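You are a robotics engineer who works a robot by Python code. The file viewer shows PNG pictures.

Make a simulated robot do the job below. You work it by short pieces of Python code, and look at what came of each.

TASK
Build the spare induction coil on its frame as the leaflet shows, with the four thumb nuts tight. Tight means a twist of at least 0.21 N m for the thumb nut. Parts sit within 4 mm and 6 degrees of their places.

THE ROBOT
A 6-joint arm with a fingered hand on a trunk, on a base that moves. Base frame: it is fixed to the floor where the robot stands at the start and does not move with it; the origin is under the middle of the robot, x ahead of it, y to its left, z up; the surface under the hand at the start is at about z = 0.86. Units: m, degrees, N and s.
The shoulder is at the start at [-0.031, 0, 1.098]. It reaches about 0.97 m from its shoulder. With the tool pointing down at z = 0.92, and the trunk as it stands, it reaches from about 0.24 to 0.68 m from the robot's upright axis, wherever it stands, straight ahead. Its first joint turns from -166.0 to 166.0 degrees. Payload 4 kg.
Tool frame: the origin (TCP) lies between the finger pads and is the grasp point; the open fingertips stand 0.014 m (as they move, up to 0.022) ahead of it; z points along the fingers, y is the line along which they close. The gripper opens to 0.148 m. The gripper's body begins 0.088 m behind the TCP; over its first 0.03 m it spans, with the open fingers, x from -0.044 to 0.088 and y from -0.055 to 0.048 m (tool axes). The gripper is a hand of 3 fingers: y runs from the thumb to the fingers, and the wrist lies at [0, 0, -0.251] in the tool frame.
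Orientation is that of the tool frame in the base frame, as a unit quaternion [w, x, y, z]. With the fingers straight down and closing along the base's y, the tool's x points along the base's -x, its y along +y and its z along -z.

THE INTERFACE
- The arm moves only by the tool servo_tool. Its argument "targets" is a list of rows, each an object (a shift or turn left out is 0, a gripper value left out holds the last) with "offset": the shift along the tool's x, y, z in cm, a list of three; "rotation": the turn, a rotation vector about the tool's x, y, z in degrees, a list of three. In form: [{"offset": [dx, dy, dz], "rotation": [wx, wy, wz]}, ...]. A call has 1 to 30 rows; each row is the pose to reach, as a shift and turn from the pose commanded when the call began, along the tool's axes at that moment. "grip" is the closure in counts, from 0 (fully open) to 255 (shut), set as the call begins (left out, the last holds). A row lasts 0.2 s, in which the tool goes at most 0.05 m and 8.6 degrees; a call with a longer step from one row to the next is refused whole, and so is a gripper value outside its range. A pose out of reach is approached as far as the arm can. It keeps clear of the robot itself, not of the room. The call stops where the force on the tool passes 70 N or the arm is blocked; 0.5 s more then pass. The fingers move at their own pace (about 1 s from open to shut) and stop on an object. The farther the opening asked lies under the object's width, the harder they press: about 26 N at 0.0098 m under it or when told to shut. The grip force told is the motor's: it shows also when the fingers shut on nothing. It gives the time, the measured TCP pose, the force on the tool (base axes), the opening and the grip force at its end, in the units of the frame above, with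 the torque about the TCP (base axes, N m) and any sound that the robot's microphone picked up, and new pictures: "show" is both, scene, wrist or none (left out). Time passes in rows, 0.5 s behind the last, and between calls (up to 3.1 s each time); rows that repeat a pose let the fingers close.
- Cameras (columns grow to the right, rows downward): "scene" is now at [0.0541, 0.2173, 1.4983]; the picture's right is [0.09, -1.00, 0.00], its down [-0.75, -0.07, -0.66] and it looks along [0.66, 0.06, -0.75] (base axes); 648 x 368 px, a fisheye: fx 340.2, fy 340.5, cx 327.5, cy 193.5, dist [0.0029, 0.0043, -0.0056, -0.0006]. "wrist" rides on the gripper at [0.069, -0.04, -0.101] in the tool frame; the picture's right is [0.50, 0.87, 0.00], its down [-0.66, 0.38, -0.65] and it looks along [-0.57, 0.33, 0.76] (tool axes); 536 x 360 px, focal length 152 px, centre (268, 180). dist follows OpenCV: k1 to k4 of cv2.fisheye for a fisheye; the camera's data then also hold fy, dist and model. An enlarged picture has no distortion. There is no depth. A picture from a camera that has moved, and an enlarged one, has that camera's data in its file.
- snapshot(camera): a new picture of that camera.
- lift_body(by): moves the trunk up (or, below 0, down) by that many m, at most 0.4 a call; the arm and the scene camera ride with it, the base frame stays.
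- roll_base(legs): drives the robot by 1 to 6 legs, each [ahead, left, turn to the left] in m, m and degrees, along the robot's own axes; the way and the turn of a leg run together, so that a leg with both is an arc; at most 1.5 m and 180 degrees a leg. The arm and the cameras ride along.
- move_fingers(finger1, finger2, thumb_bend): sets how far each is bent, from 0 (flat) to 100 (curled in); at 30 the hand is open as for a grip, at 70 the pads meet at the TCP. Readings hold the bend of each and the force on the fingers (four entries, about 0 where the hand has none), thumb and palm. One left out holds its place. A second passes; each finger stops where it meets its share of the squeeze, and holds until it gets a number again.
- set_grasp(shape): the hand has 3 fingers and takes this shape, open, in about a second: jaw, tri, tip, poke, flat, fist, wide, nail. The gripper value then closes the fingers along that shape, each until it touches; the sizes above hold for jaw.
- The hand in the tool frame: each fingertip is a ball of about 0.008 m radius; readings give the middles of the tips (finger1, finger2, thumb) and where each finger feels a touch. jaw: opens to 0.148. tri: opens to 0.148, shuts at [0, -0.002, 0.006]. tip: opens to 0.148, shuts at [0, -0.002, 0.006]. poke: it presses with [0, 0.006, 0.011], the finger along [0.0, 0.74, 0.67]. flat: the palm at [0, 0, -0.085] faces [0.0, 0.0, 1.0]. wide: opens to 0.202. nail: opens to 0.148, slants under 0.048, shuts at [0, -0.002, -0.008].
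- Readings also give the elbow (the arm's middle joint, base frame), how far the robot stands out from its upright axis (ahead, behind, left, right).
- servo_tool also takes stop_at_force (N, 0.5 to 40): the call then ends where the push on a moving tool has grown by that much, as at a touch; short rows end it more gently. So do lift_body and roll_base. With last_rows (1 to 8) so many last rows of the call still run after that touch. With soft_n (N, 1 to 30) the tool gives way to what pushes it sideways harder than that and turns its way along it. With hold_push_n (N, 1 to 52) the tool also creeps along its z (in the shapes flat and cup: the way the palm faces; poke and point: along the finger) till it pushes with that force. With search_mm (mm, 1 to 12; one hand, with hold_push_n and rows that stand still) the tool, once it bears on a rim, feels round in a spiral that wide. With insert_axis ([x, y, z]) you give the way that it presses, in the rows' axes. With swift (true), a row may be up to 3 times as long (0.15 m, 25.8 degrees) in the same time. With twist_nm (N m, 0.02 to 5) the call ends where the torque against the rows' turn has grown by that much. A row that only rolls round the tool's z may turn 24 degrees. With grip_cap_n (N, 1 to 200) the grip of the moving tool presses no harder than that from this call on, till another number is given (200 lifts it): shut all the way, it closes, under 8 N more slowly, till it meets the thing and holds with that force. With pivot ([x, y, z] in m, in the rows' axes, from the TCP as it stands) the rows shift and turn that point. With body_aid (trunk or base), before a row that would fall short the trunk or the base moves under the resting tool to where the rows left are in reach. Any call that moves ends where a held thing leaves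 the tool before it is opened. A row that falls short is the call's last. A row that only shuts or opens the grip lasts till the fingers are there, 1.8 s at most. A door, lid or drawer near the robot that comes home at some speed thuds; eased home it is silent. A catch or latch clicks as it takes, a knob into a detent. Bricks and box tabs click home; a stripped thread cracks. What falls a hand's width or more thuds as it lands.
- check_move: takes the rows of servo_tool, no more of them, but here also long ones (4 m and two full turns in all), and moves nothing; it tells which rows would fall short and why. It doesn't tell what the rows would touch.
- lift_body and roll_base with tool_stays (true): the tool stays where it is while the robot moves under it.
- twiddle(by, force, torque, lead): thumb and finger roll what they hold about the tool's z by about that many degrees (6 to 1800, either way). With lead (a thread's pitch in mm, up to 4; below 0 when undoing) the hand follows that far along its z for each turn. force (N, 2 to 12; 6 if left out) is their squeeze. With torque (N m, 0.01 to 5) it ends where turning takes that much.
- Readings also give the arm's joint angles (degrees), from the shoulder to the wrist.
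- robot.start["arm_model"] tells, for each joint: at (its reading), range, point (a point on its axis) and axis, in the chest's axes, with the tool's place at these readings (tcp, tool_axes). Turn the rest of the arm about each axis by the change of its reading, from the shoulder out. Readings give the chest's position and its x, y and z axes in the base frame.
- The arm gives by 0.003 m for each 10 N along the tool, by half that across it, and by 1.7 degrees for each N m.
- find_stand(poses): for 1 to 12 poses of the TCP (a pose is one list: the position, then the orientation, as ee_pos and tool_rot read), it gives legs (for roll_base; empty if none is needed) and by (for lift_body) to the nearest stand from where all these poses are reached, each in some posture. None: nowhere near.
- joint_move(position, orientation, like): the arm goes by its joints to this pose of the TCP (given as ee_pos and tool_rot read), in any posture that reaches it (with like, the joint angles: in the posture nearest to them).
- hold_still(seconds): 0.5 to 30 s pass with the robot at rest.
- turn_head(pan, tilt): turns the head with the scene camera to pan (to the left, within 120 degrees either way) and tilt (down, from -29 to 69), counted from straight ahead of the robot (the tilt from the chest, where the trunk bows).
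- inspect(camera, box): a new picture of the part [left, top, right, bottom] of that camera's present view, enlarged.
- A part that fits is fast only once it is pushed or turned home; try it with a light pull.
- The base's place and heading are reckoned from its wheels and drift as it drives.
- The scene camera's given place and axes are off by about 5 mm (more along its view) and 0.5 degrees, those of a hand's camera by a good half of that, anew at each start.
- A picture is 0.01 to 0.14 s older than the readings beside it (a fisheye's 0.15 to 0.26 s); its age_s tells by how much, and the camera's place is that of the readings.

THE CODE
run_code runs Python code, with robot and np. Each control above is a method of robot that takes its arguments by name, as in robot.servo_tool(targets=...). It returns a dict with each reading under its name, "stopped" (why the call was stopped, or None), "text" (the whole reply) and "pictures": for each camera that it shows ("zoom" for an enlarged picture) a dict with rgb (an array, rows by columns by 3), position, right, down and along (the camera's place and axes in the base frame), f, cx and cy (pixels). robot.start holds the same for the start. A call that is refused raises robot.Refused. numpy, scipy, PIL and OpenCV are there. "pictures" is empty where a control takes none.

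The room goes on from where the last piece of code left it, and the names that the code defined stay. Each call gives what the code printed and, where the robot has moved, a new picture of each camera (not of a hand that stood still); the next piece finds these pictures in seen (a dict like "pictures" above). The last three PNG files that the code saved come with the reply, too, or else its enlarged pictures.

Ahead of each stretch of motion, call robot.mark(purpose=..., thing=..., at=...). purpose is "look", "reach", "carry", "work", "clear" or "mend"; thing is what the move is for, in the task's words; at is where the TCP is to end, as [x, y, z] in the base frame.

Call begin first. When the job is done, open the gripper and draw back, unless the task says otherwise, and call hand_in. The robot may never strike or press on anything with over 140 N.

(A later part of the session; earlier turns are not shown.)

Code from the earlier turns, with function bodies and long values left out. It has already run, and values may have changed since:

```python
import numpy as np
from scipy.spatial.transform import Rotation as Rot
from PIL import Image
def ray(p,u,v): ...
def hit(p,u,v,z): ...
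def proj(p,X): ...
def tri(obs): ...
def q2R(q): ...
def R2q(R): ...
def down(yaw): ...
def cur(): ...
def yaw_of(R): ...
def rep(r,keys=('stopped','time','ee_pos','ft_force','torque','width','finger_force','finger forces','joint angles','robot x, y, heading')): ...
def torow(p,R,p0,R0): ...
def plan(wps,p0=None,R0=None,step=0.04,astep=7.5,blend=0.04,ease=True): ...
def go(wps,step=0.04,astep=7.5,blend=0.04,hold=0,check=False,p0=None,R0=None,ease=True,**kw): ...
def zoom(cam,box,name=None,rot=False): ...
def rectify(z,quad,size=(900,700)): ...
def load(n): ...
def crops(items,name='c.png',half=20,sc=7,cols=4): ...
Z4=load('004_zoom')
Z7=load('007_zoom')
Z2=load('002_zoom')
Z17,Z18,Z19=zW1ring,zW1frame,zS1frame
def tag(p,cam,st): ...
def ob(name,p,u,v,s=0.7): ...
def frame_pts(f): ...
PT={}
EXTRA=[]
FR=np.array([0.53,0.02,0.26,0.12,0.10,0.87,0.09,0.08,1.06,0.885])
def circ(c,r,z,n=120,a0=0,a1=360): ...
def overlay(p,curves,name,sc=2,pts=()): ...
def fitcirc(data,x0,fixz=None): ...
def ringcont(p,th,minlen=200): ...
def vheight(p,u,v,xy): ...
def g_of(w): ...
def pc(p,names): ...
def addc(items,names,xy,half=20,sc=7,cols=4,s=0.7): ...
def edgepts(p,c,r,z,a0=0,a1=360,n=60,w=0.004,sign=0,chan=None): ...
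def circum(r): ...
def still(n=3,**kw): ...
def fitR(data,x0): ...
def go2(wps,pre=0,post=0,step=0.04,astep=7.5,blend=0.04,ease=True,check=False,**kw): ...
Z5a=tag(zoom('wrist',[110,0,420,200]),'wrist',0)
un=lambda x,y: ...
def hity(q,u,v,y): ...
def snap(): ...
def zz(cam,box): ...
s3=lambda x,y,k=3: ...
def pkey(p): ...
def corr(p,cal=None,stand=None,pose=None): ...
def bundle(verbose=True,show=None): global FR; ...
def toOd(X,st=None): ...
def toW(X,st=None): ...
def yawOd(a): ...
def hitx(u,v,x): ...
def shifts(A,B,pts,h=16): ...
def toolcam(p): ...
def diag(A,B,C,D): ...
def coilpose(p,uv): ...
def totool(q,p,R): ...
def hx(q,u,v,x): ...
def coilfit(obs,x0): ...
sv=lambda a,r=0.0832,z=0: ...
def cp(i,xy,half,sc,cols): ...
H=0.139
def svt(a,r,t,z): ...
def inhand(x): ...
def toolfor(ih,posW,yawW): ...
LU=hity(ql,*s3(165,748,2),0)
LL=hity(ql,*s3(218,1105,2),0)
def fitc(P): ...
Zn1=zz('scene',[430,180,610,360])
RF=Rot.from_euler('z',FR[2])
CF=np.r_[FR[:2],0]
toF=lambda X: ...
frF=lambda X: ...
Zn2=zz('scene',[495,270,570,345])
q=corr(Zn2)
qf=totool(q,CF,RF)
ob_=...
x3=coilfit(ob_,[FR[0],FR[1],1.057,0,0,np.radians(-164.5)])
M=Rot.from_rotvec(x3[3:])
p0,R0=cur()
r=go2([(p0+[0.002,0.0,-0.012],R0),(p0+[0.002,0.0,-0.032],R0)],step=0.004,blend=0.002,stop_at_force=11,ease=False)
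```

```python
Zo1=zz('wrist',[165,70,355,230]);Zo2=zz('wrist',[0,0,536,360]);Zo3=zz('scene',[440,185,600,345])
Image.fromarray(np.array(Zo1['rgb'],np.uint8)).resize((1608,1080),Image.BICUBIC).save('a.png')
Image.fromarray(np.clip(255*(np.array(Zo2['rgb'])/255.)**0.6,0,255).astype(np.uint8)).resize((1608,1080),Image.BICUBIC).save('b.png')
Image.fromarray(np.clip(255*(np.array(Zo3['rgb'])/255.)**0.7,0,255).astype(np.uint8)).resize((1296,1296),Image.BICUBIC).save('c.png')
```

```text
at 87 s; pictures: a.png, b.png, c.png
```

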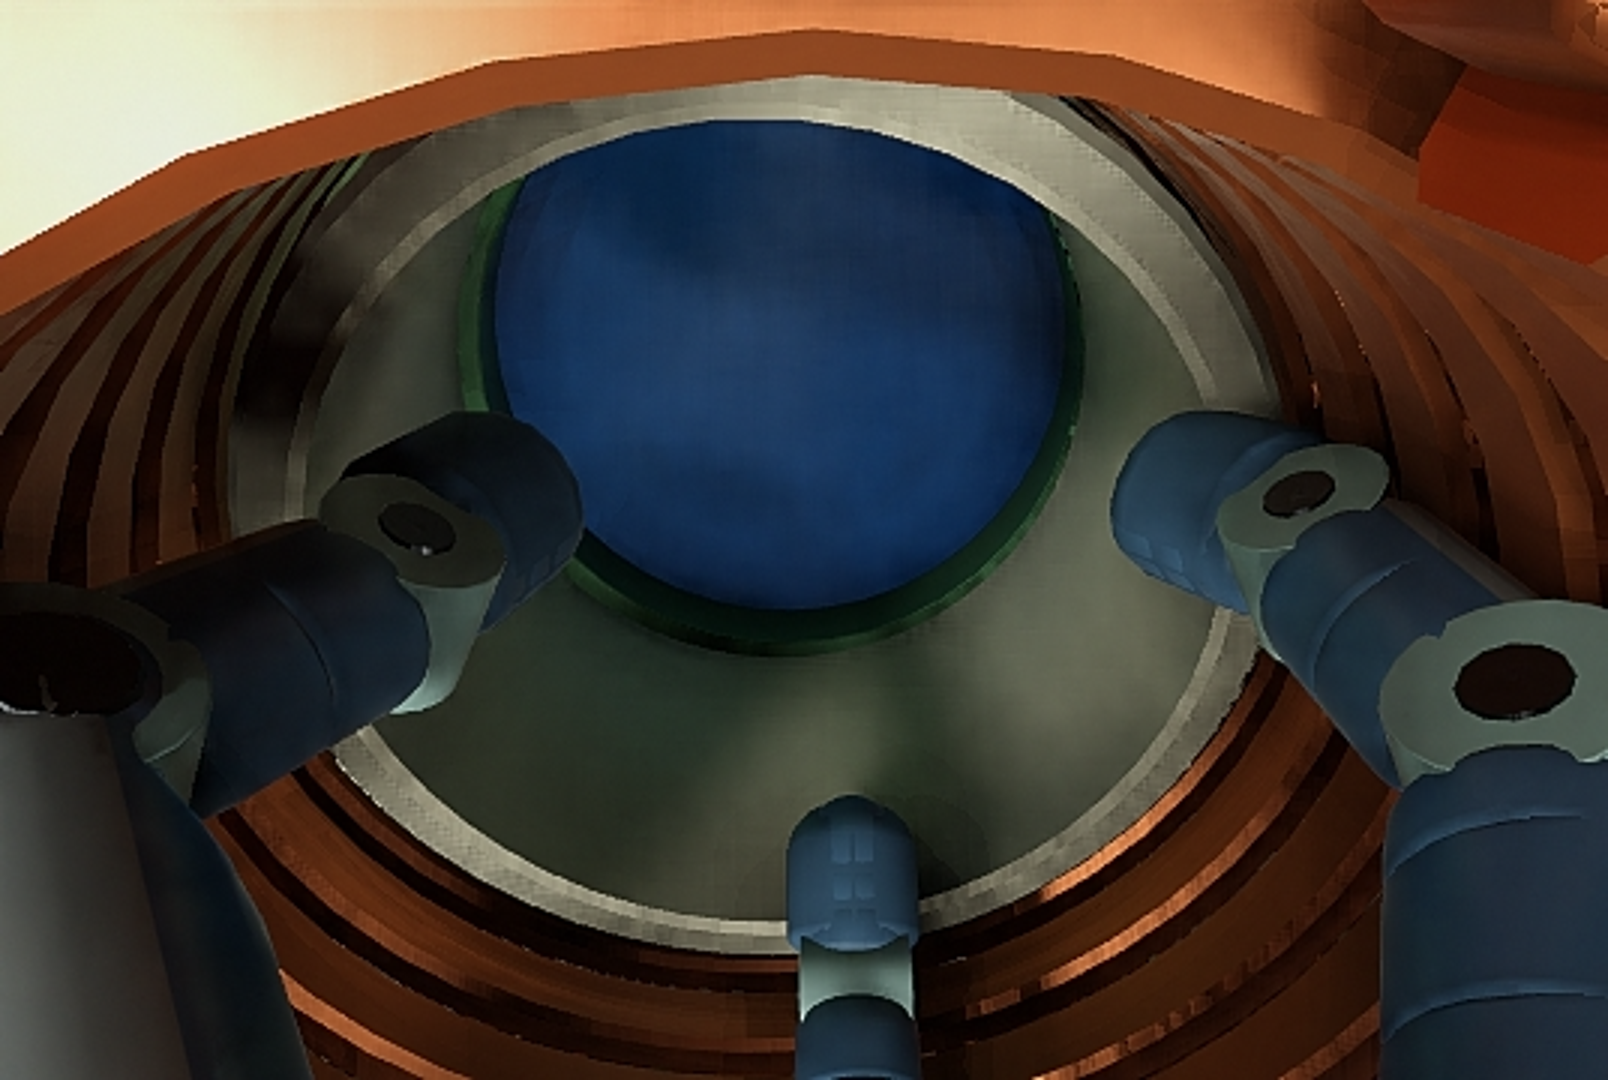

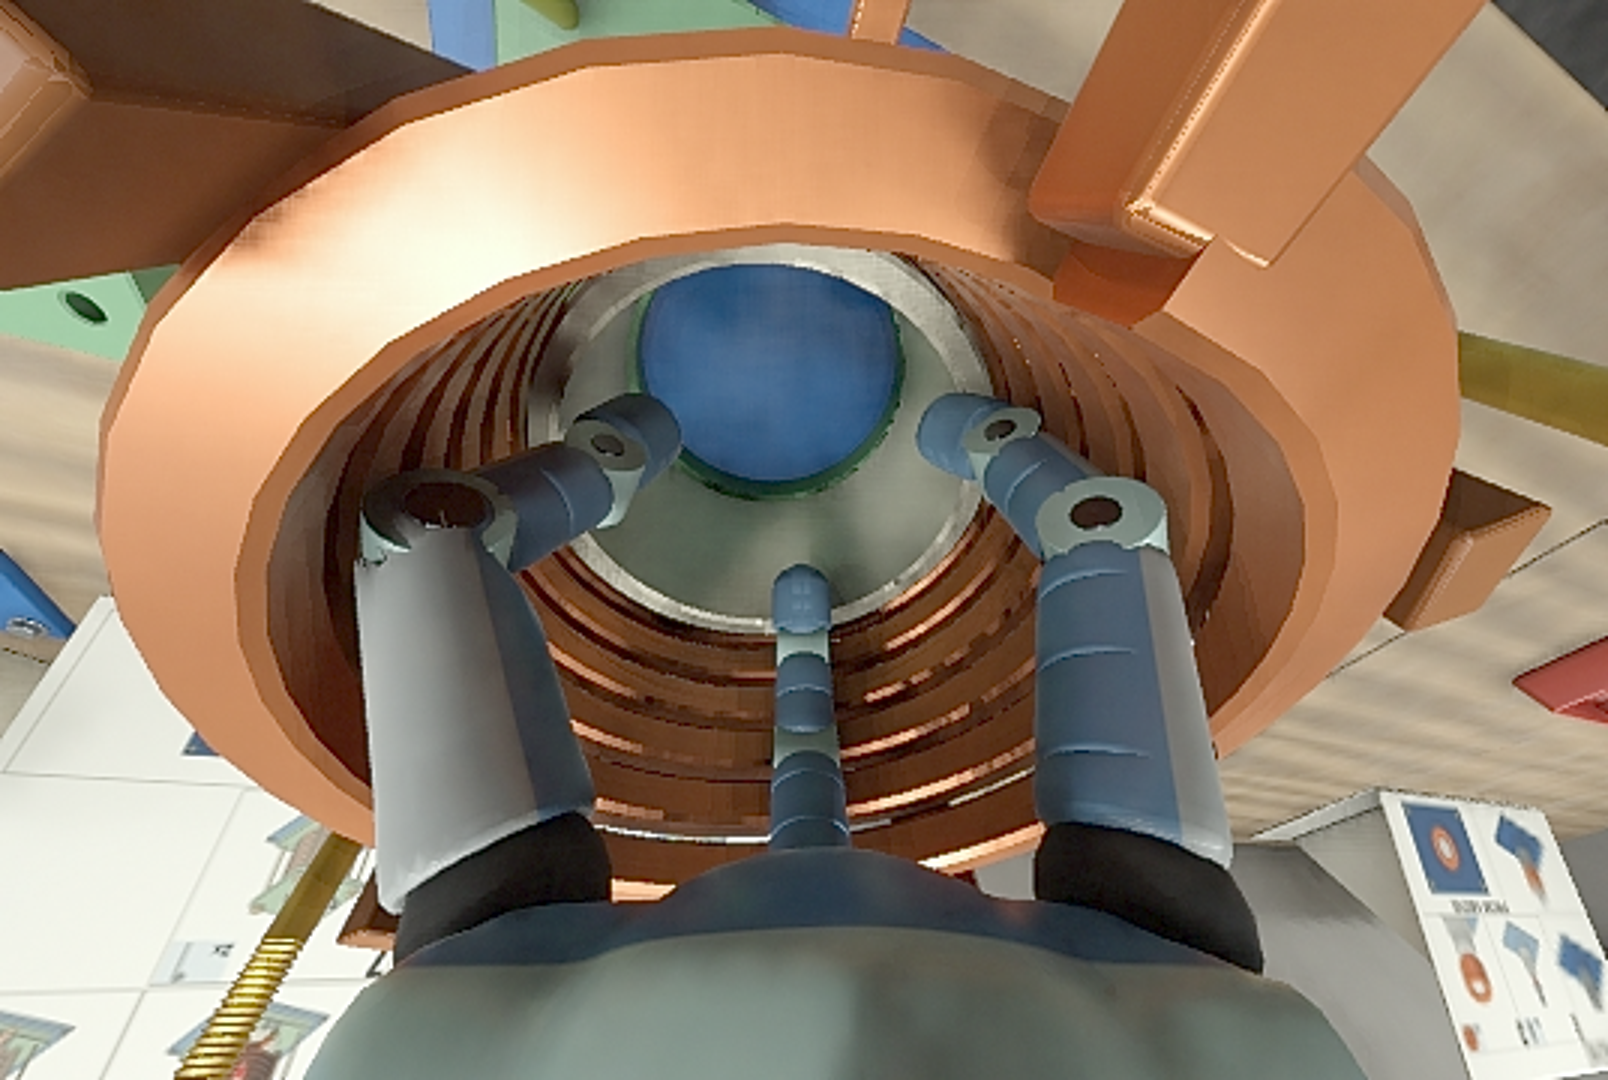

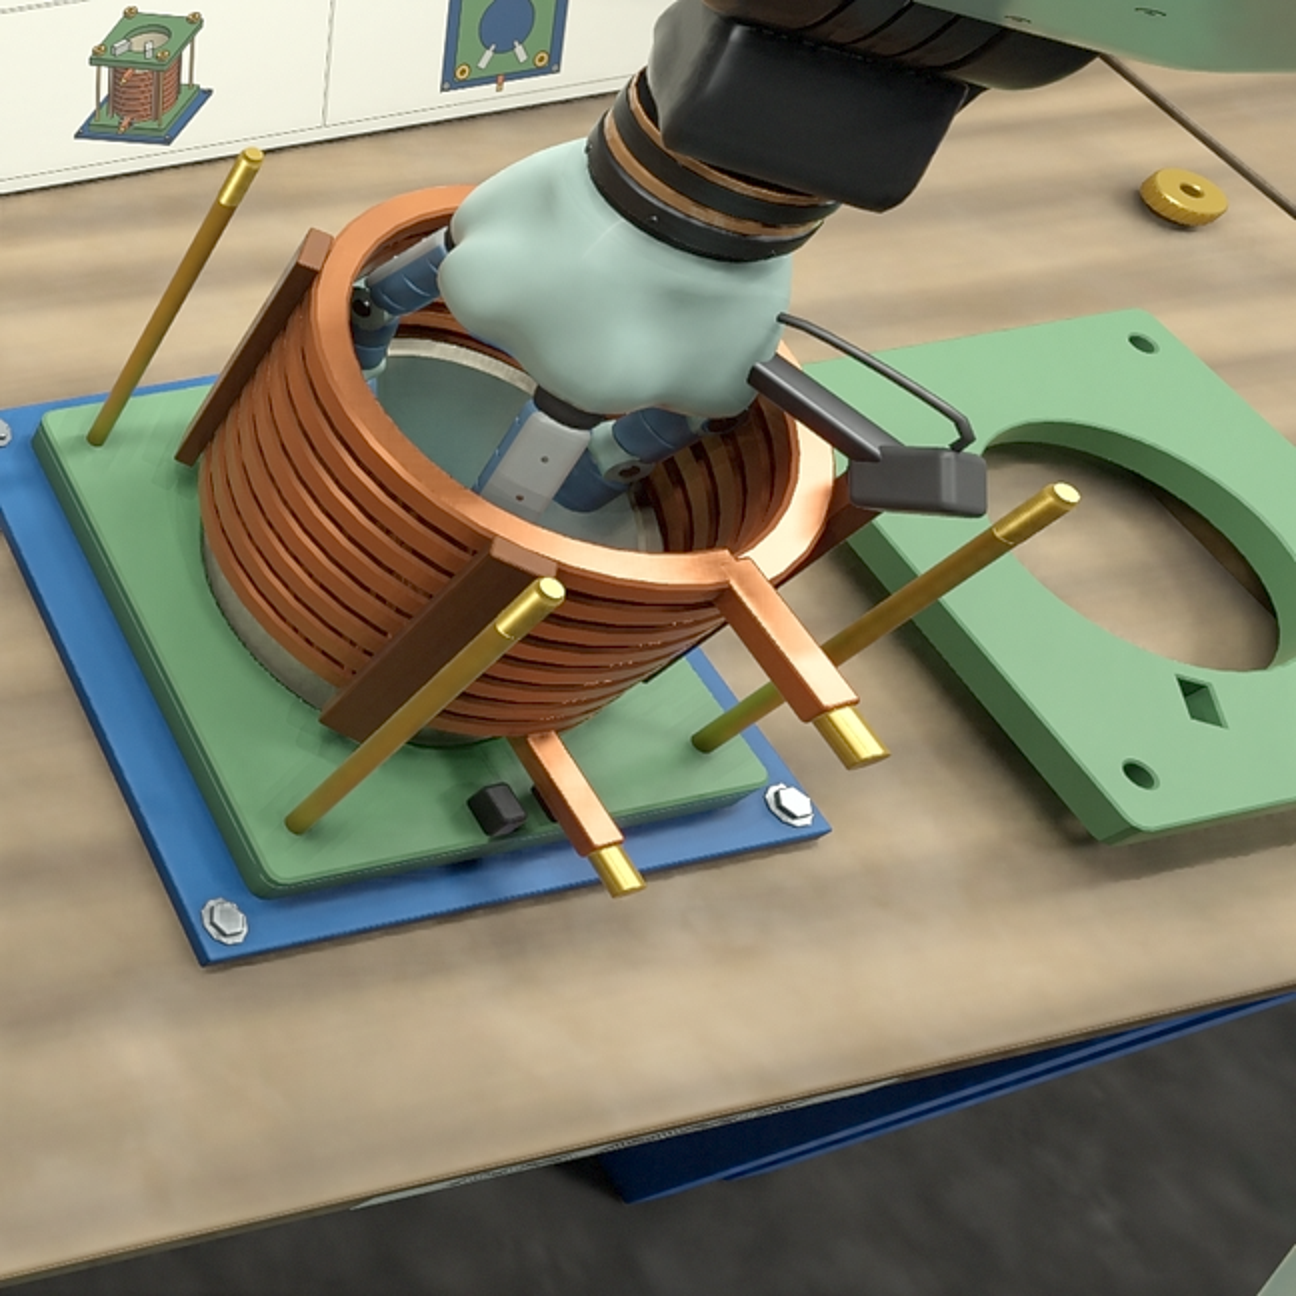

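```python
Zo4=zz('wrist',[135,0,325,40]);Zo5=zz('wrist',[255,0,325,47])
q=corr(Zo2)
for z in(0.916,0.922,0.928): print(z,[toF(hit(q,*s3(*a),z)).round(4) for a in[(862,36),(897,42),(873,0),(912,0)]])
print('rod foot NR',toF(hit(q,*s3(563,14),FR[9])),'green edge',toF(hit(q,*s3(750,0),FR[9])),toF(hit(q,*s3(790,25),FR[9])))
q=corr(Zo1);rp=[(770,121),(620,140),(480,200),(370,305),(305,460),(400,770),(520,868),(700,918),(960,893),(1100,805),(1200,655),(1198,400),(1130,280),(1000,178),(900,135)]
print('ring',fitc(np.array([toF(hit(q,*s3(*a),0.9655)) for a in rp])[:,:2]))
Image.fromarray(np.array(Zo5['rgb'],np.uint8)).resize((1072,720),Image.BICUBIC).save('a.png')
```

```text
0.916 [array([-0.0998, -0.0091,  0.916 ]), array([-0.1018, -0.0006,  0.916 ]), array([-0.1059, -0.009 ,  0.916 ]), array([-0.109 , -0.0003,  0.916 ])]
0.922 [array([-0.0987, -0.0097,  0.922 ]), array([-0.1006, -0.0015,  0.922 ]), array([-0.1046, -0.0096,  0.922 ]), array([-0.1076, -0.0012,  0.922 ])]
0.928 [array([-0.0976, -0.0102,  0.928 ]), array([-0.0994, -0.0023,  0.928 ]), array([-0.1032, -0.0101,  0.928 ]), array([-0.1061, -0.002 ,  0.928 ])]
rod foot NR [-0.0807 -0.0836  0.8932] green edge [-0.0998 -0.0378  0.8932] [-0.0992 -0.0265  0.8932]
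ring (array([ 0.002 , -0.0028]), np.float64(0.05808051907103216))
at 87 s; pictures: a.png
```

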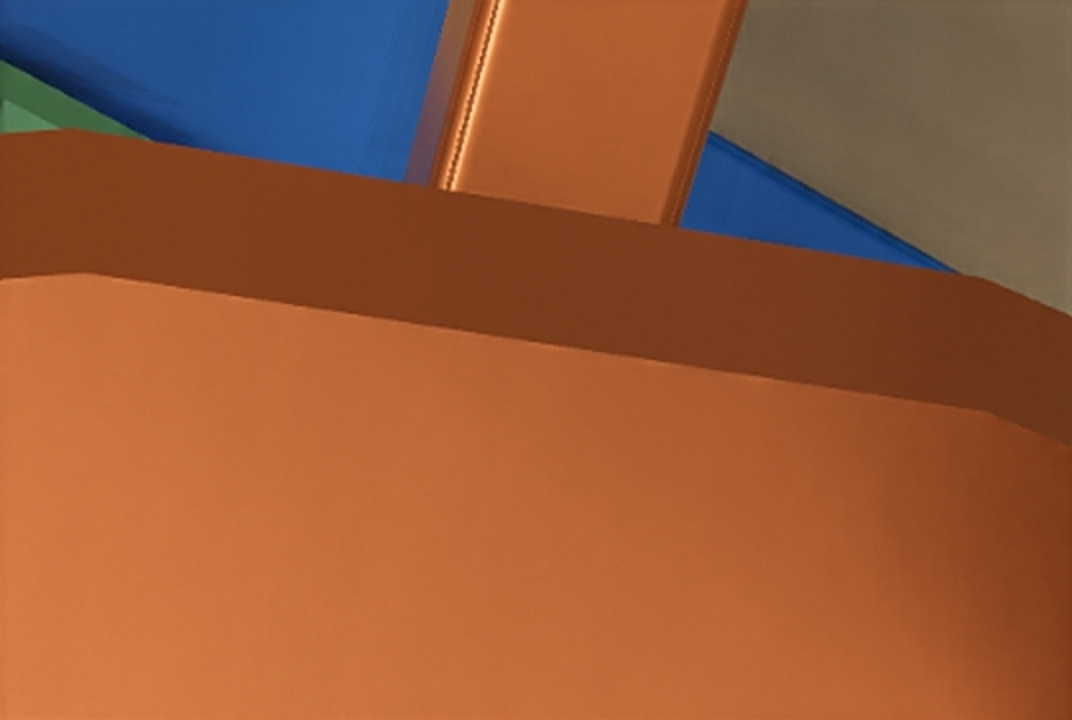

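```python
p0,R0=cur()
Rn=Rot.from_euler('z',-2.6,degrees=True)*R0
cen=p0+R0.apply([0.0013,-0.0078,-0.044]);pn=cen-Rn.apply([0.0013,-0.0078,-0.044])
r=go2([(pn+[0,0,0.003],Rn)],step=0.004,astep=1.3,ease=False)
p0,R0=cur()
r=go2([(p0+[0,0,-0.034],R0)],step=0.004,stop_at_force=12,ease=False);print(r['fingertips'])
Zn4=zz('scene',[480,255,580,355])
```

```text
stopped: None | time: 87.9 | ee_pos: [0.5148, 0.0384, 0.977] | ft_force: [-3.7, 1.3, -17.4] | torque: [0.25, 0.15, 0.08] | width: 0.0631 | finger_force: 34.2 | finger forces: [17.6, 23.7, 0.0, 0.0, 27.9, 0.1] | joint angles: [17.5, 12.3, 0.0, 112.1, 5.6, 49.9, -113.9] | robot x, y, heading: [0.1215, 0.1587, -0.2] | yaw 2.6 z-axis [-0.035  0.043 -0.998]
    touch : [[0.0572, 0.0337, -0.0415], [-0.0546, 0.0312, -0.0408], [0.0001, -0.0759, -0.0476]]
    joints allow a turn about the tool's z of : [280.0, -60.0]
stopped: stopped in row 6: the force on the tool changed by as much as was asked; the commanded pose now lies on the row's line, as far along as the tool got | time: 89.6 | ee_pos: [0.5144, 0.0369, 0.963] | ft_force: [1.0, -1.9, -13.9] | torque: [0.24, 0.32, 0.09] | width: 0.0618 | finger_force: 34.2 | finger forces: [22.4, 21.0, 0.0, 0.0, 25.5, 0.0] | joint angles: [17.4, 14.1, 0.0, 112.0, 5.5, 48.8, -113.9] | robot x, y, heading: [0.1215, 0.1587, -0.2] | yaw 2.6 z-axis [-0.045  0.043 -0.998]
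    touch : [[0.0561, 0.0329, -0.0411], [-0.0539, 0.0315, -0.0403], [0.0005, -0.076, -0.0487]]
    joints allow a turn about the tool's z of : [280.0, -60.0]
    stopped in row 6 : the force on the tool changed by as much as was asked; the commanded pose now lies on the row's line, as far along as the tool got
[[0.0334, 0.0202, 0.0111], [-0.0339, 0.0166, 0.012], [0.0, -0.0488, 0.0055]]
at 90 s; pictures: scene, wrist, 146_zoom.png
```

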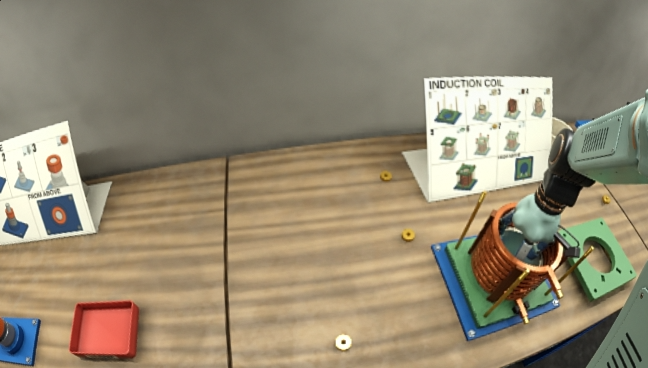

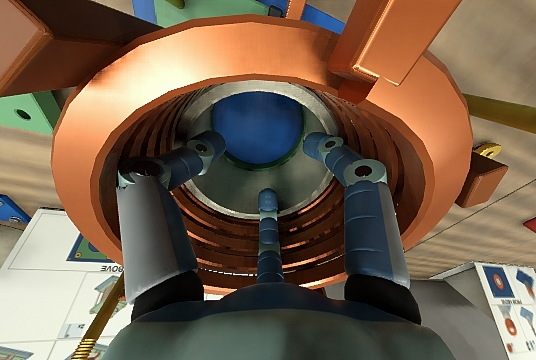

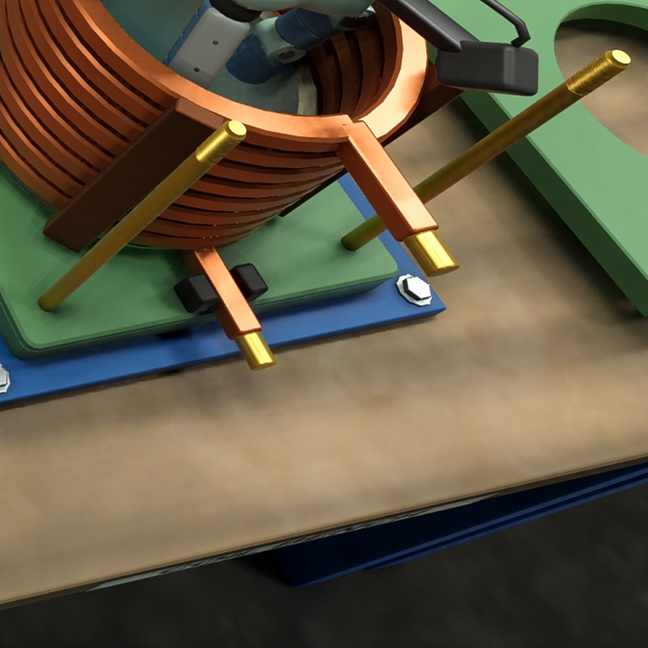

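```python
p0,R0=cur()
r=go2([(p0+[0,0,-0.012],R0)],step=0.003,stop_at_force=22,ease=False);print(r['fingertips'])
Zn5=zz('scene',[430,180,610,360])
```

```text
stopped: stopped in row 5: the force on the tool changed by as much as was asked; the commanded pose now lies on the row's line, as far along as the tool got | time: 91.3 | ee_pos: [0.515, 0.0365, 0.9612] | ft_force: [0.9, -1.5, -10.6] | torque: [0.26, 0.42, 0.04] | width: 0.0623 | finger_force: 36.0 | finger forces: [23.2, 22.8, 0.1, 0.0, 25.6, 0.1] | joint angles: [17.3, 14.4, 0.0, 111.8, 5.5, 48.9, -113.9] | robot x, y, heading: [0.1215, 0.1587, -0.2] | yaw 2.7 z-axis [-0.051  0.043 -0.998]
    touch : [[0.0558, 0.0339, -0.0409], [-0.0539, 0.0317, -0.0409], [0.0006, -0.0756, -0.0481]]
    joints allow a turn about the tool's z of : [280.0, -60.0]
    stopped in row 5 : the force on the tool changed by as much as was asked; the commanded pose now lies on the row's line, as far along as the tool got
[[0.0334, 0.0202, 0.0111], [-0.0322, 0.0164, 0.0116], [0.0, -0.0488, 0.0055]]
at 91 s; pictures: scene, wrist, 149_zoom.png
```

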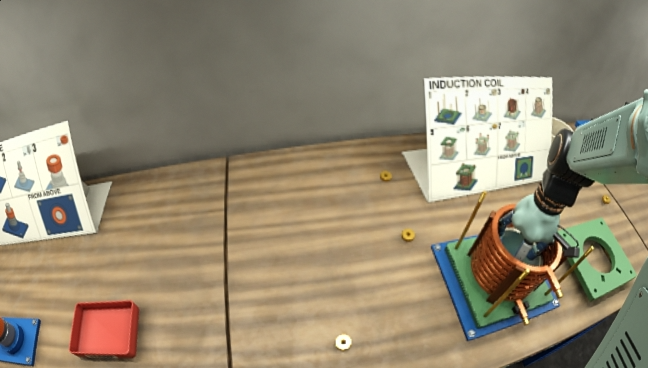

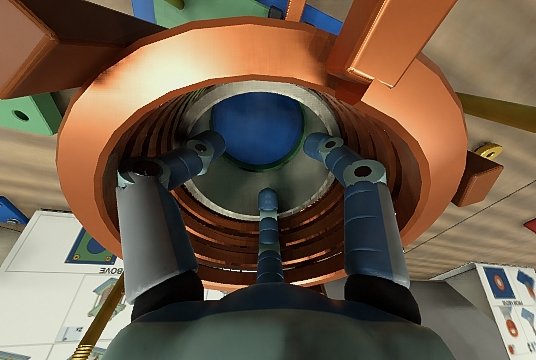

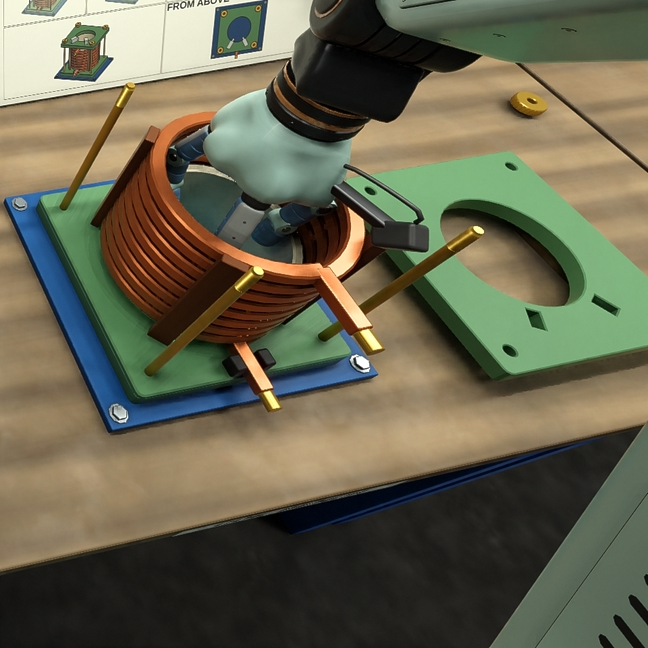

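```python
robot.mark(purpose='clear',thing='coil',at=[0.517,0.03,1.12])
r=rep(robot.move_fingers(finger1=68,finger2=68,thumb_bend=68));print(r['fingertips'])
p0,R0=cur();c=toOd([FR[0],FR[1],0])
r=go2([([c[0],c[1],1.01],down(2)),([c[0],c[1],1.125],down(-5))],step=0.025,blend=0.01)
```

```text
stopped: None | time: 93.0 | ee_pos: [0.5141, 0.0387, 0.9596] | ft_force: [-0.1, 0.1, 0.3] | torque: [-0.03, 0.0, 0.0] | width: 0.0322 | finger_force: 0.0 | finger forces: [0.1, 0.0, 0.0, 0.0, 0.1, 0.1] | joint angles: [17.4, 13.9, 0.0, 113.0, 5.9, 46.9, -114.3] | robot x, y, heading: [0.1215, 0.1587, -0.2] | yaw 2.6 z-axis [-0.027  0.039 -0.999]
    mean force : [0.21, -0.38, -1.65]
[[0.0198, 0.0094, 0.0069], [-0.0159, 0.0096, 0.007], [0.0, -0.0328, 0.0058]]
stopped: None | time: 95.1 | ee_pos: [0.5182, 0.0272, 1.127] | ft_force: [0.4, 0.4, 0.2] | torque: [-0.01, 0.0, 0.01] | width: 0.0322 | finger_force: 0.1 | finger forces: [0.0, 0.0, 0.0, 0.0, 0.0, 0.1] | joint angles: [18.7, 2.1, 0.0, 99.4, 2.7, 70.0, -104.5] | robot x, y, heading: [0.1215, 0.1587, -0.2] | yaw -5.4 z-axis [-0.    -0.006 -1.   ]
    joints allow a turn about the tool's z of : [270.0, -60.0]
at 95 s; pictures: scene, wrist
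```

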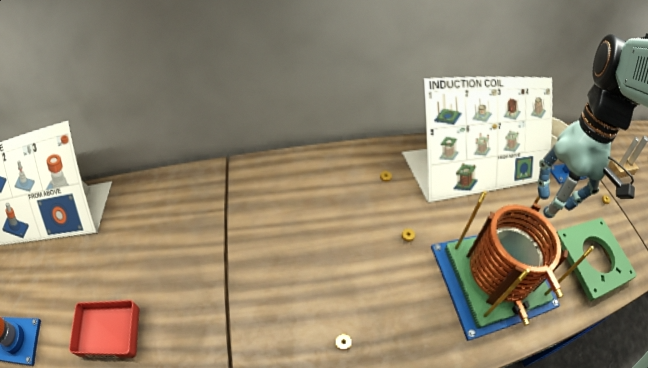

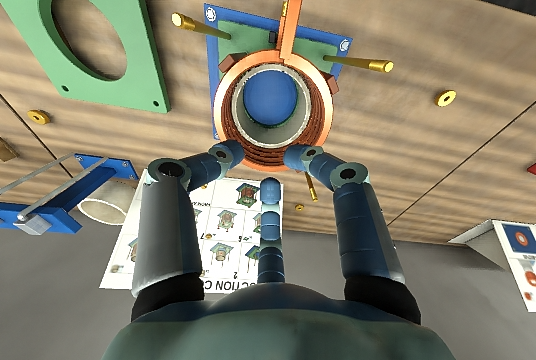

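```python
S13,W13=snap()
Zp1=zz('wrist',[165,0,405,165]);Zp2=zz('wrist',[0,135,170,295]);Zp3=zz('wrist',[0,0,180,135]);Zp4=zz('scene',[440,185,600,345])
Image.fromarray(np.array(Zp1['rgb'],np.uint8)).resize((1608,1080),Image.BICUBIC).save('a.png')
Image.fromarray(np.array(Zp2['rgb'],np.uint8)).resize((1608,1080),Image.BICUBIC).save('b.png')
Image.fromarray(np.array(Zp4['rgb'],np.uint8)).resize((1296,1296),Image.BICUBIC).save('c.png')
```

```text
at 95 s; pictures: a.png, b.png, c.png
```

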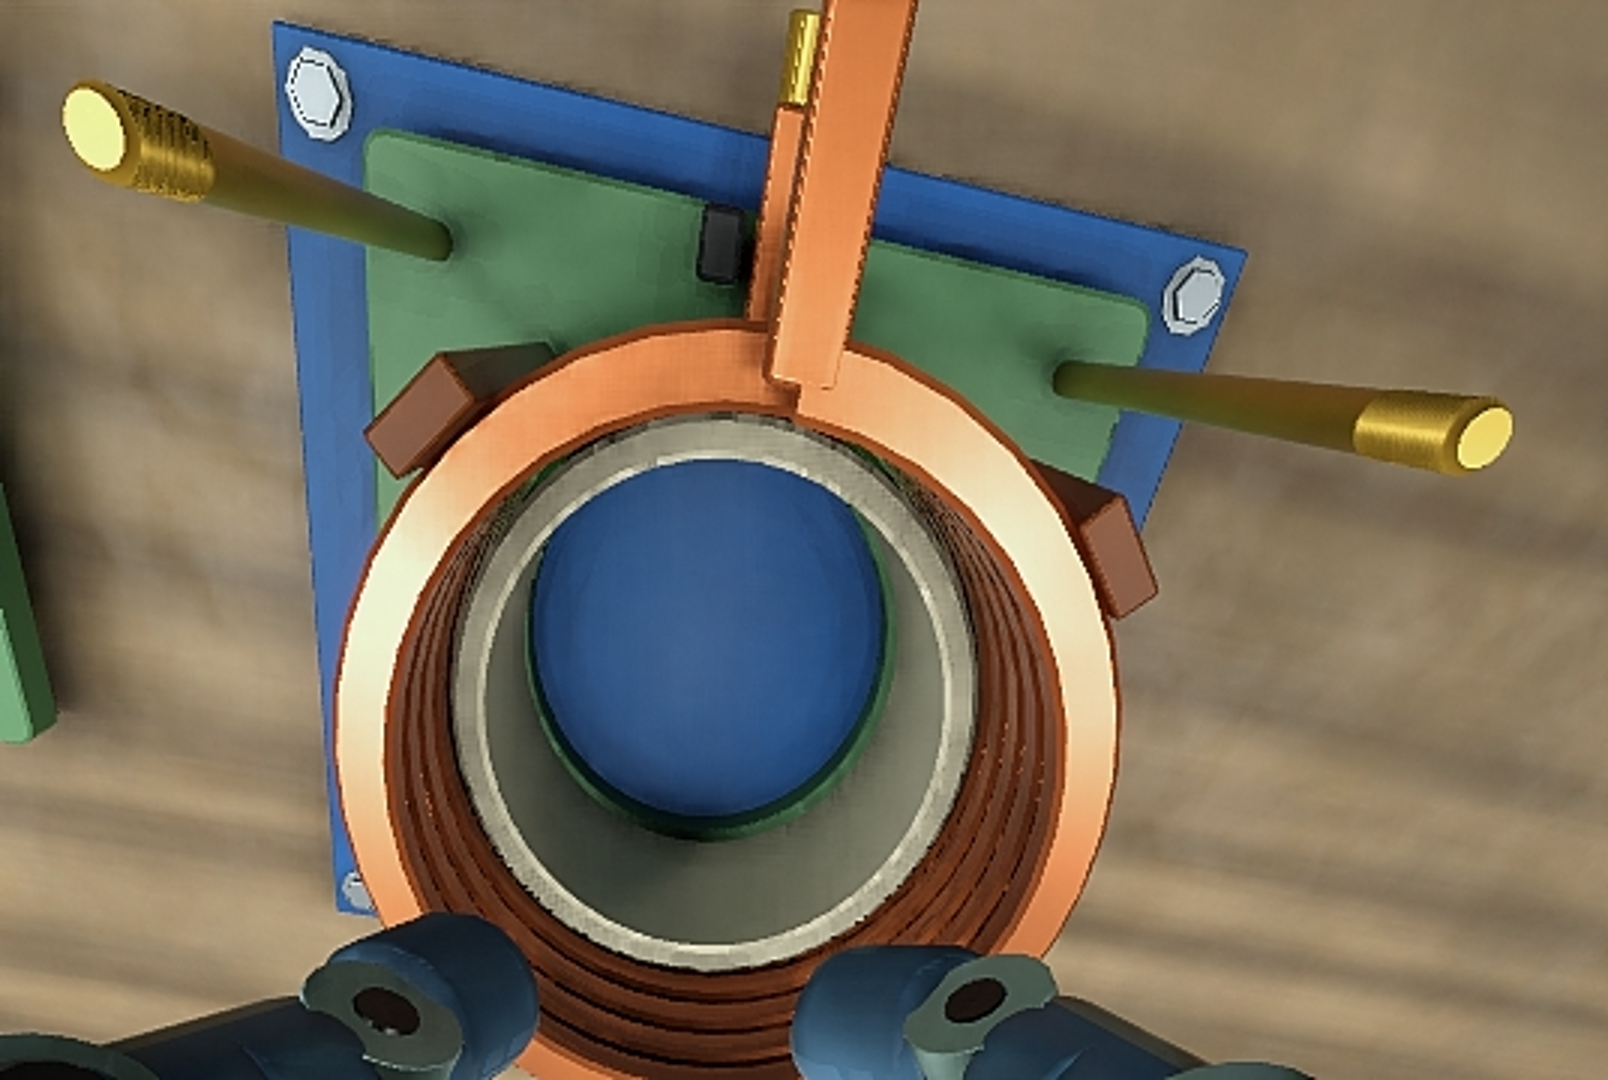

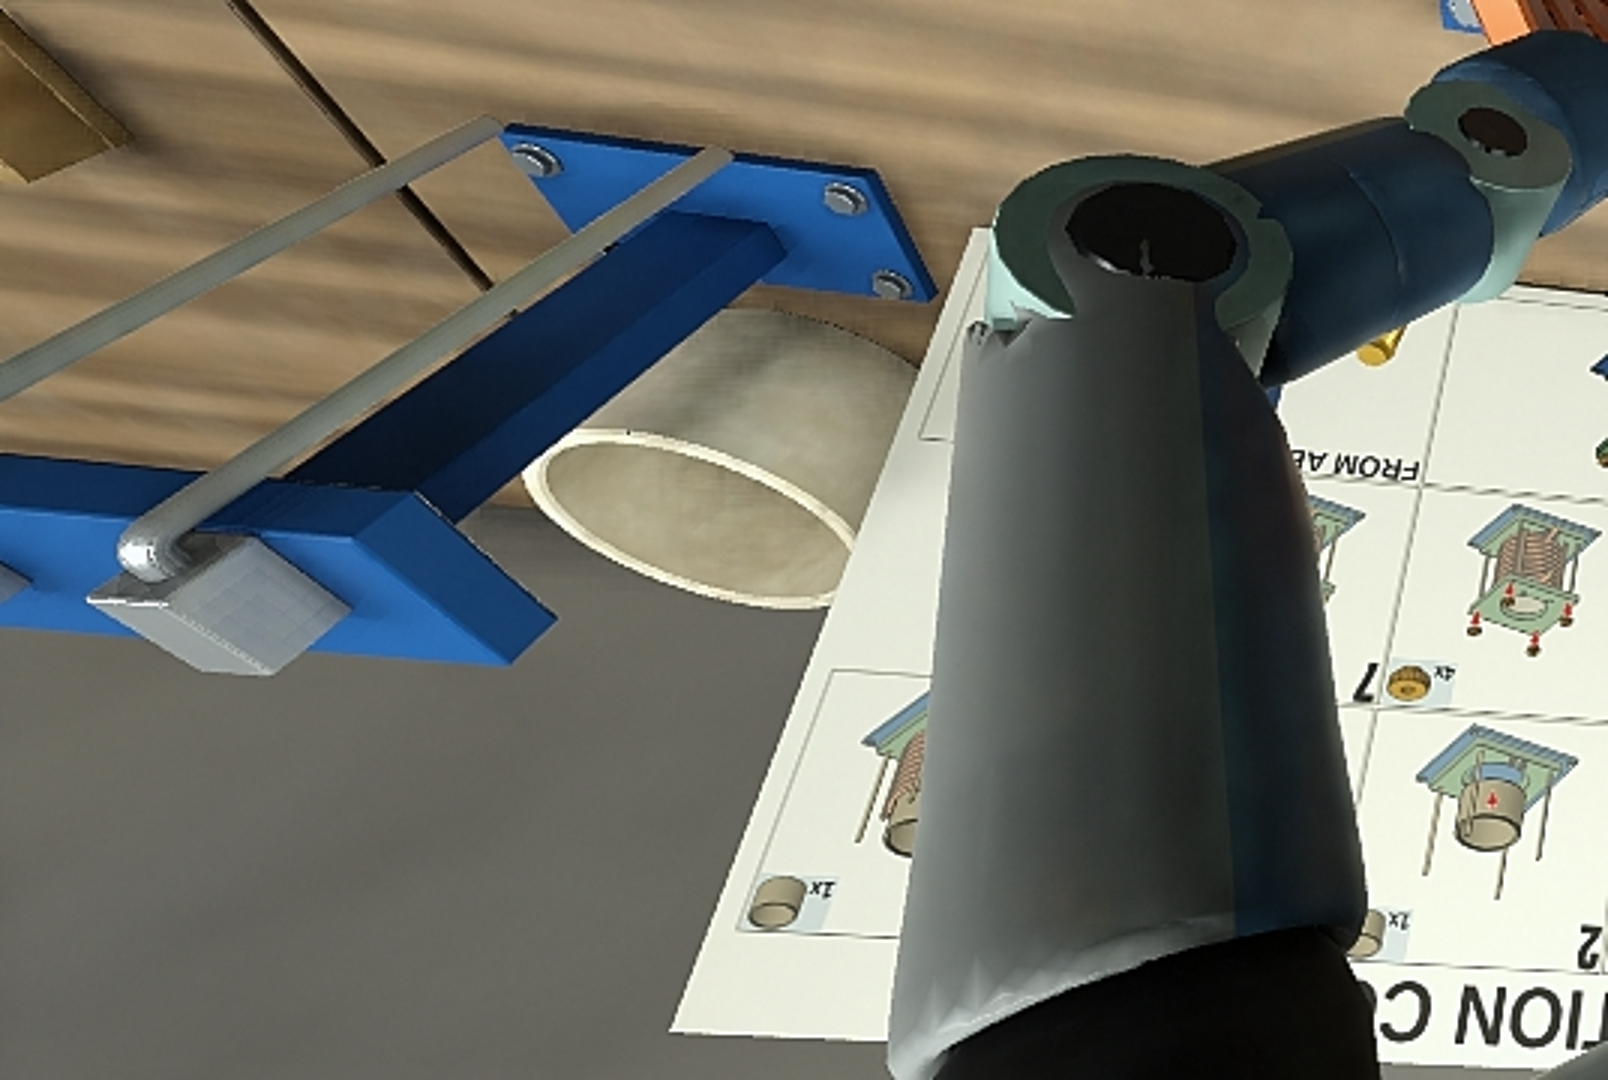

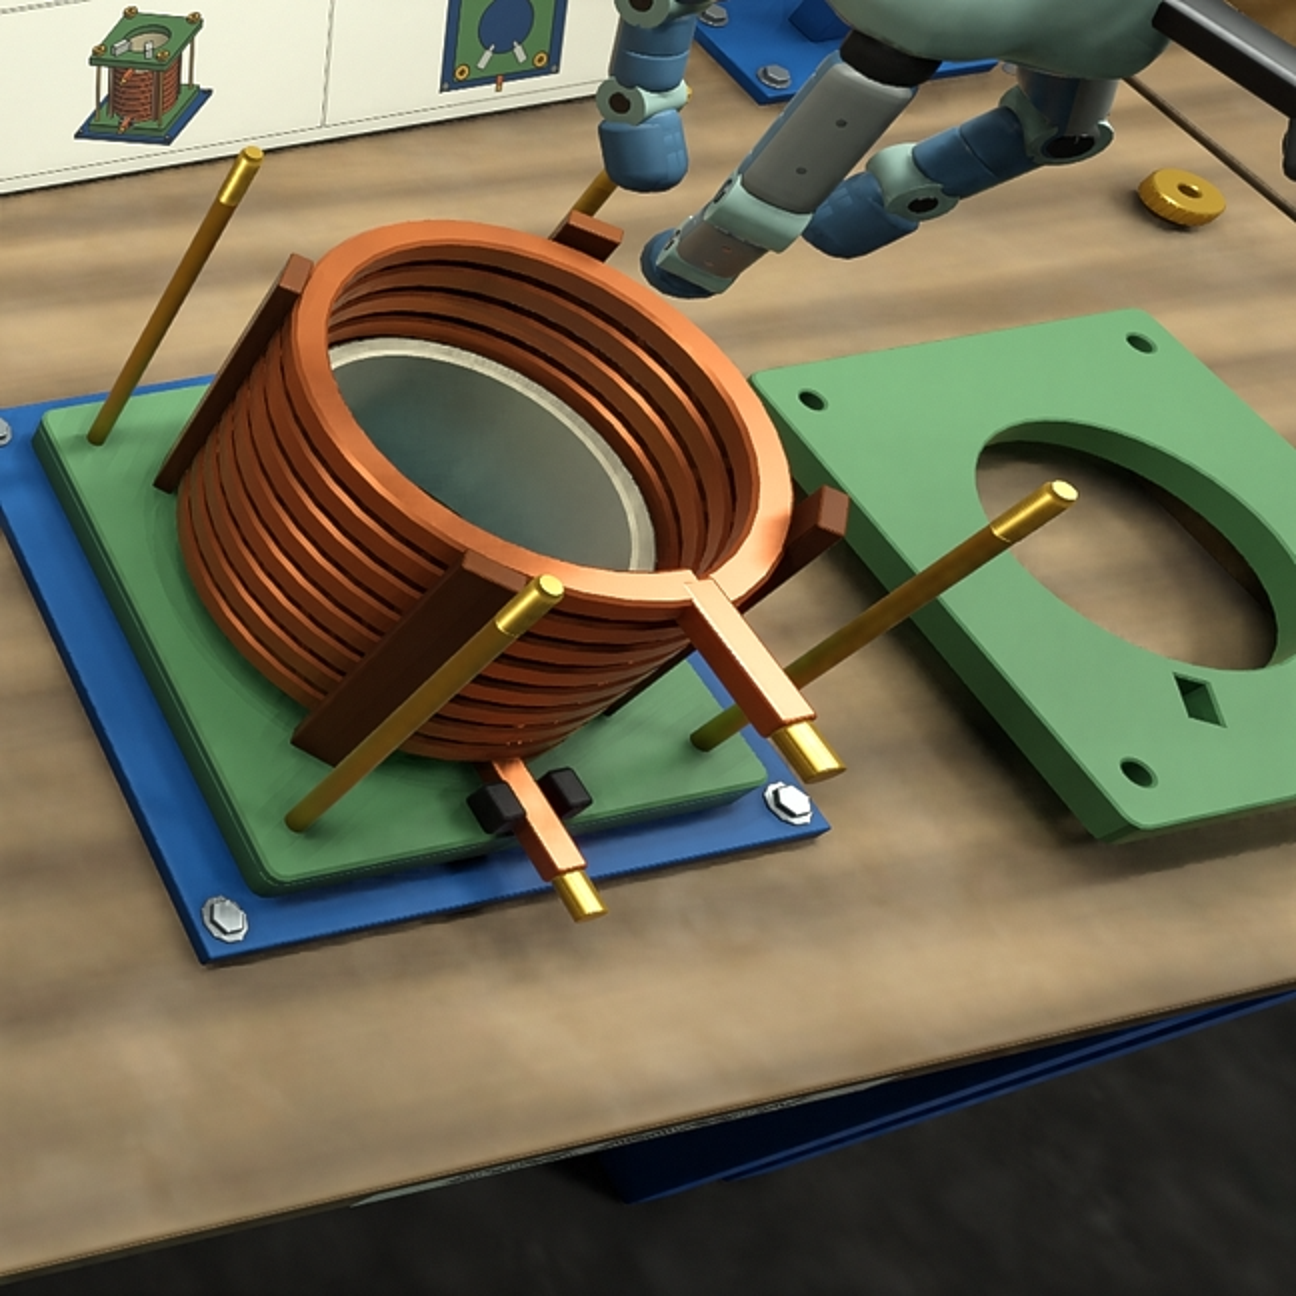

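```python
for n,a in[('tNR',(94,127)),('tNL',(1485,437)),('bNR',(313,93)),('bNL',(1198,294)),('kNR',diag((440,353),(474,403),(399,478),(365,434))),('kNL',diag((1120,496),(1159,594),(1121,617),(1083,525)))]: ob(n,Zp1,*s3(*a))
for n,a in[('kNR',(832,510)),('kNL',(497,569)),('kFR',(596,229)),('kFL',(297,272)),('tNR',(1063,492)),('tNL',(548,589)),('tFL',(251,153)),('pbNL',(775,73)),('pbFL',(713,12))]: ob(n,Zp4,*s3(*a,2),1)
for n,a in[('pbNR',(531,163)),('pbNL',(843,200)),('pbFL',(890,287)),('ptNL',(352,542)),('ptFL',(511,665)),('lTR',(671,1030)),('lBR',(975,229))]: ob(n,Zp2,*s3(*a),1)
for n,a in[('pbNL',(680,362)),('pbFL',(646,322)),('pbNR',(826,344)),('ptNL',(810,153)),('ptFL',(754,98))]: ob(n,Z4,*s3(*a,2),1)
ob('lTR',Z2,559,115,1);ob('lBR',Z2,533,497,1)
PT['kFR']=hit(corr(Zp4),*s3(596,229,2),1.032);PT['kFL']=hit(corr(Zp4),*s3(297,272,2),1.032)
EXTRA.append(lambda P,f:[(P['kFR'][2]-P['kNR'][2])/0.0005,(P['kFL'][2]-P['kNL'][2])/0.0005])
bundle(show=[])
RF=Rot.from_euler('z',FR[2]);CF=np.r_[FR[:2],0];U=np.array([np.cos(FR[2]),np.sin(FR[2])]);V=np.array([-U[1],U[0]])
uv_=lambda X:np.r_[np.array(X)[:2]@U,np.array(X)[:2]@V,np.array(X)[2:]].round(4)
P=np.array([toF(PT[k]) for k in('kNL','kNR','kFR','kFL')]);print(P,P.mean(0),np.degrees(np.arctan2(*(P-P.mean(0))[:,[1,0]].T)))
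for k in('pbNL','pbFL','pbNR','ptNL','ptFL','lTR','lBR'): print(k,PT[k],uv_(PT[k]))
x=np.array([1.005,-0.30,0.941])
for w in(0.012,0.006,0.004):
    x,e=fitR([(Zp2,np.array([s3(*a) for a in[(524,478),(545,508),(600,552),(680,588),(770,607),(820,607)]]),0.0655,0),(Z4,np.array([s3(*a,2) for a in[(640,125),(680,119),(720,126),(760,143),(783,165)]]),0.0655,0),(Z7,np.array([(50,237),(70,237),(100,243),(118,254)]),0.0655,0)],x)
print('ring2',x,e,uv_(x));RING2=x
print('frame',uv_(CF),'robot',uv_(toW([0.1215,0.1587,0])))
overlay(Zp2,[circ(x,0.0655,x[2]),circ(x,0.0575,x[2]),circ(x,0.0655,0.8635)],'a.png')
q=corr(Zp1);rp=[(725,460),(600,492),(520,590),(487,720),(520,845),(600,920),(710,944),(830,915),(915,830),(945,710),(915,585),(840,495)]
print('ring1',fitc(np.array([toF(hit(q,*s3(*a),0.9645)) for a in rp])[:,:2]))
```

```text
cal {'scene': (array([ 0.07, -0.47, -0.06]), array([ 2.6,  3.9, -0.3])), 'wrist': (array([ 0.07,  0.02, -0.01]), array([-1.3,  0.6, -1.4]))}
frame [0.5172 0.0268 0.272  0.1038 0.114  0.8775 0.0819 0.0818 1.076  0.8933] 15.59
stands {0: (array([0., 0.]), np.float64(0.0)), 1: (array([-0.0006, -0.003 ]), np.float64(0.12))}
rms 0.5 [(25, 'tNL', array([-2.8,  0.9])), (81, 'n2', array([1. , 2.7]))]
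[[-0.0584  0.0598  1.0335]
 [-0.0583 -0.0573  1.0324]
 [ 0.0582 -0.0572  1.0324]
 [ 0.0591  0.0603  1.0335]] [0.0002 0.0014 1.0329] [ 135.0545 -134.8985  -45.2796   44.9757]
pbNL [ 0.8485 -0.2774  0.8729] [ 0.7428 -0.4952  0.8729]
pbFL [ 0.8952 -0.2649  0.8728] [ 0.7911 -0.4957  0.8728]
pbNR [ 0.8825 -0.3939  0.8712] [ 0.7442 -0.6166  0.8712]
ptNL [ 0.7956 -0.2519  1.075 ] [ 0.6986 -0.4564  1.075 ]
ptFL [ 0.8852 -0.2537  1.0621] [ 0.7845 -0.4822  1.0621]
lTR [ 0.9847 -0.1852  1.1283] [ 0.8988 -0.4429  1.1283]
lBR [ 0.8446 -0.2302  0.8689] [ 0.7517 -0.4487  0.8689]
ring2 [ 1.004  -0.3033  0.9458] 0.6278346300976345 [ 0.8856 -0.5619  0.9458]
frame [ 0.5053 -0.1132  0.    ] robot [0.1581 0.1178 0.    ]
ring1 (array([0.0022, 0.0018]), np.float64(0.05815272679166371))
at 95 s; pictures: a.png
```

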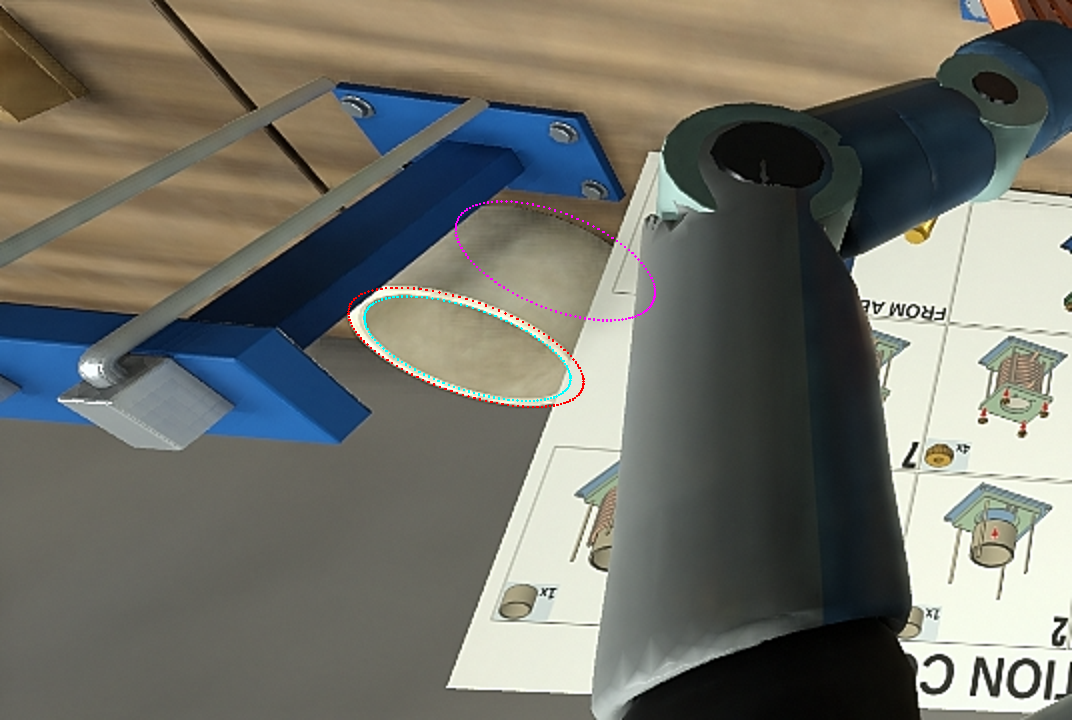

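```python
p0,R0=cur();bx,by=0.1215,0.1587
def chk(p,R):
    r=robot.check_move(targets=[torow(p,R,p0,R0)]);return r['text'].split('\nfingertips')[0].replace('\n',' | ')
for d,z in[(0.68,0.94),(0.69,0.94),(0.70,0.94),(0.72,0.94),(0.76,0.94),(0.80,0.94),(0.85,0.94),(0.62,1.18),(0.65,1.18),(0.70,1.18)]:
    print(d,z,chk([bx+d,by,z],down(-60)))
```

```text
0.68 0.94 every row is in reach
0.69 0.94 every row is in reach
0.7 0.94 would fall short: row 1 (row 1: the arm is stretched; short by 0.011 m and 1.0 degrees; the last pose is in reach with the trunk moved by 0.05 m; with body_aid the robot looks for a place from which the rows are in reach)
0.72 0.94 would fall short: row 1 (row 1: the arm is stretched; short by 0.038 m and 5.0 degrees; no clear posture reaches the last pose from here; it does with the base 0.1 m ahead and 0.0 to the left; it does with the tool turned by [15.0, -26.0, 0.0] degrees about the base axes; with body_aid the robot looks for a place from which the rows are in reach)
0.76 0.94 would fall short: row 1 (row 1: the arm is stretched; short by 0.088 m and 11.0 degrees; no clear posture reaches the last pose from here; it does with the base 0.2 m ahead and 0.0 to the left; it does with the tool turned by [-8.0, -29.0, 0.0] degrees about the base axes; with body_aid the robot looks for a place from which the rows are in reach)
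0.8 0.94 would fall short: row 1 (row 1: the arm is stretched; short by 0.137 m and 16.0 degrees; no clear posture reaches the last pose from here; it does with the base 0.2 m ahead and 0.0 to the left; with body_aid the robot looks for a place from which the rows are in reach)
0.85 0.94 would fall short: row 1 (row 1: the arm is stretched; short by 0.194 m and 21.0 degrees; no clear posture reaches the last pose from here; it does with the base 0.3 m ahead and 0.0 to the left; with body_aid the robot looks for a place from which the rows are in reach)
0.62 1.18 every row is in reach
0.65 1.18 would fall short: row 1 (row 1: the arm is stretched; short by 0.034 m and 6.0 degrees; the last pose is in reach with the trunk moved by 0.05 m; with body_aid the robot looks for a place from which the rows are in reach)
0.7 1.18 would fall short: row 1 (row 1: the arm is stretched; short by 0.086 m and 14.0 degrees; no clear posture reaches the last pose from here; it does with the base 0.2 m ahead and 0.0 to the left; with body_aid the robot looks for a place from which the rows are in reach)
at 95 s; pictures: scene, wrist
```

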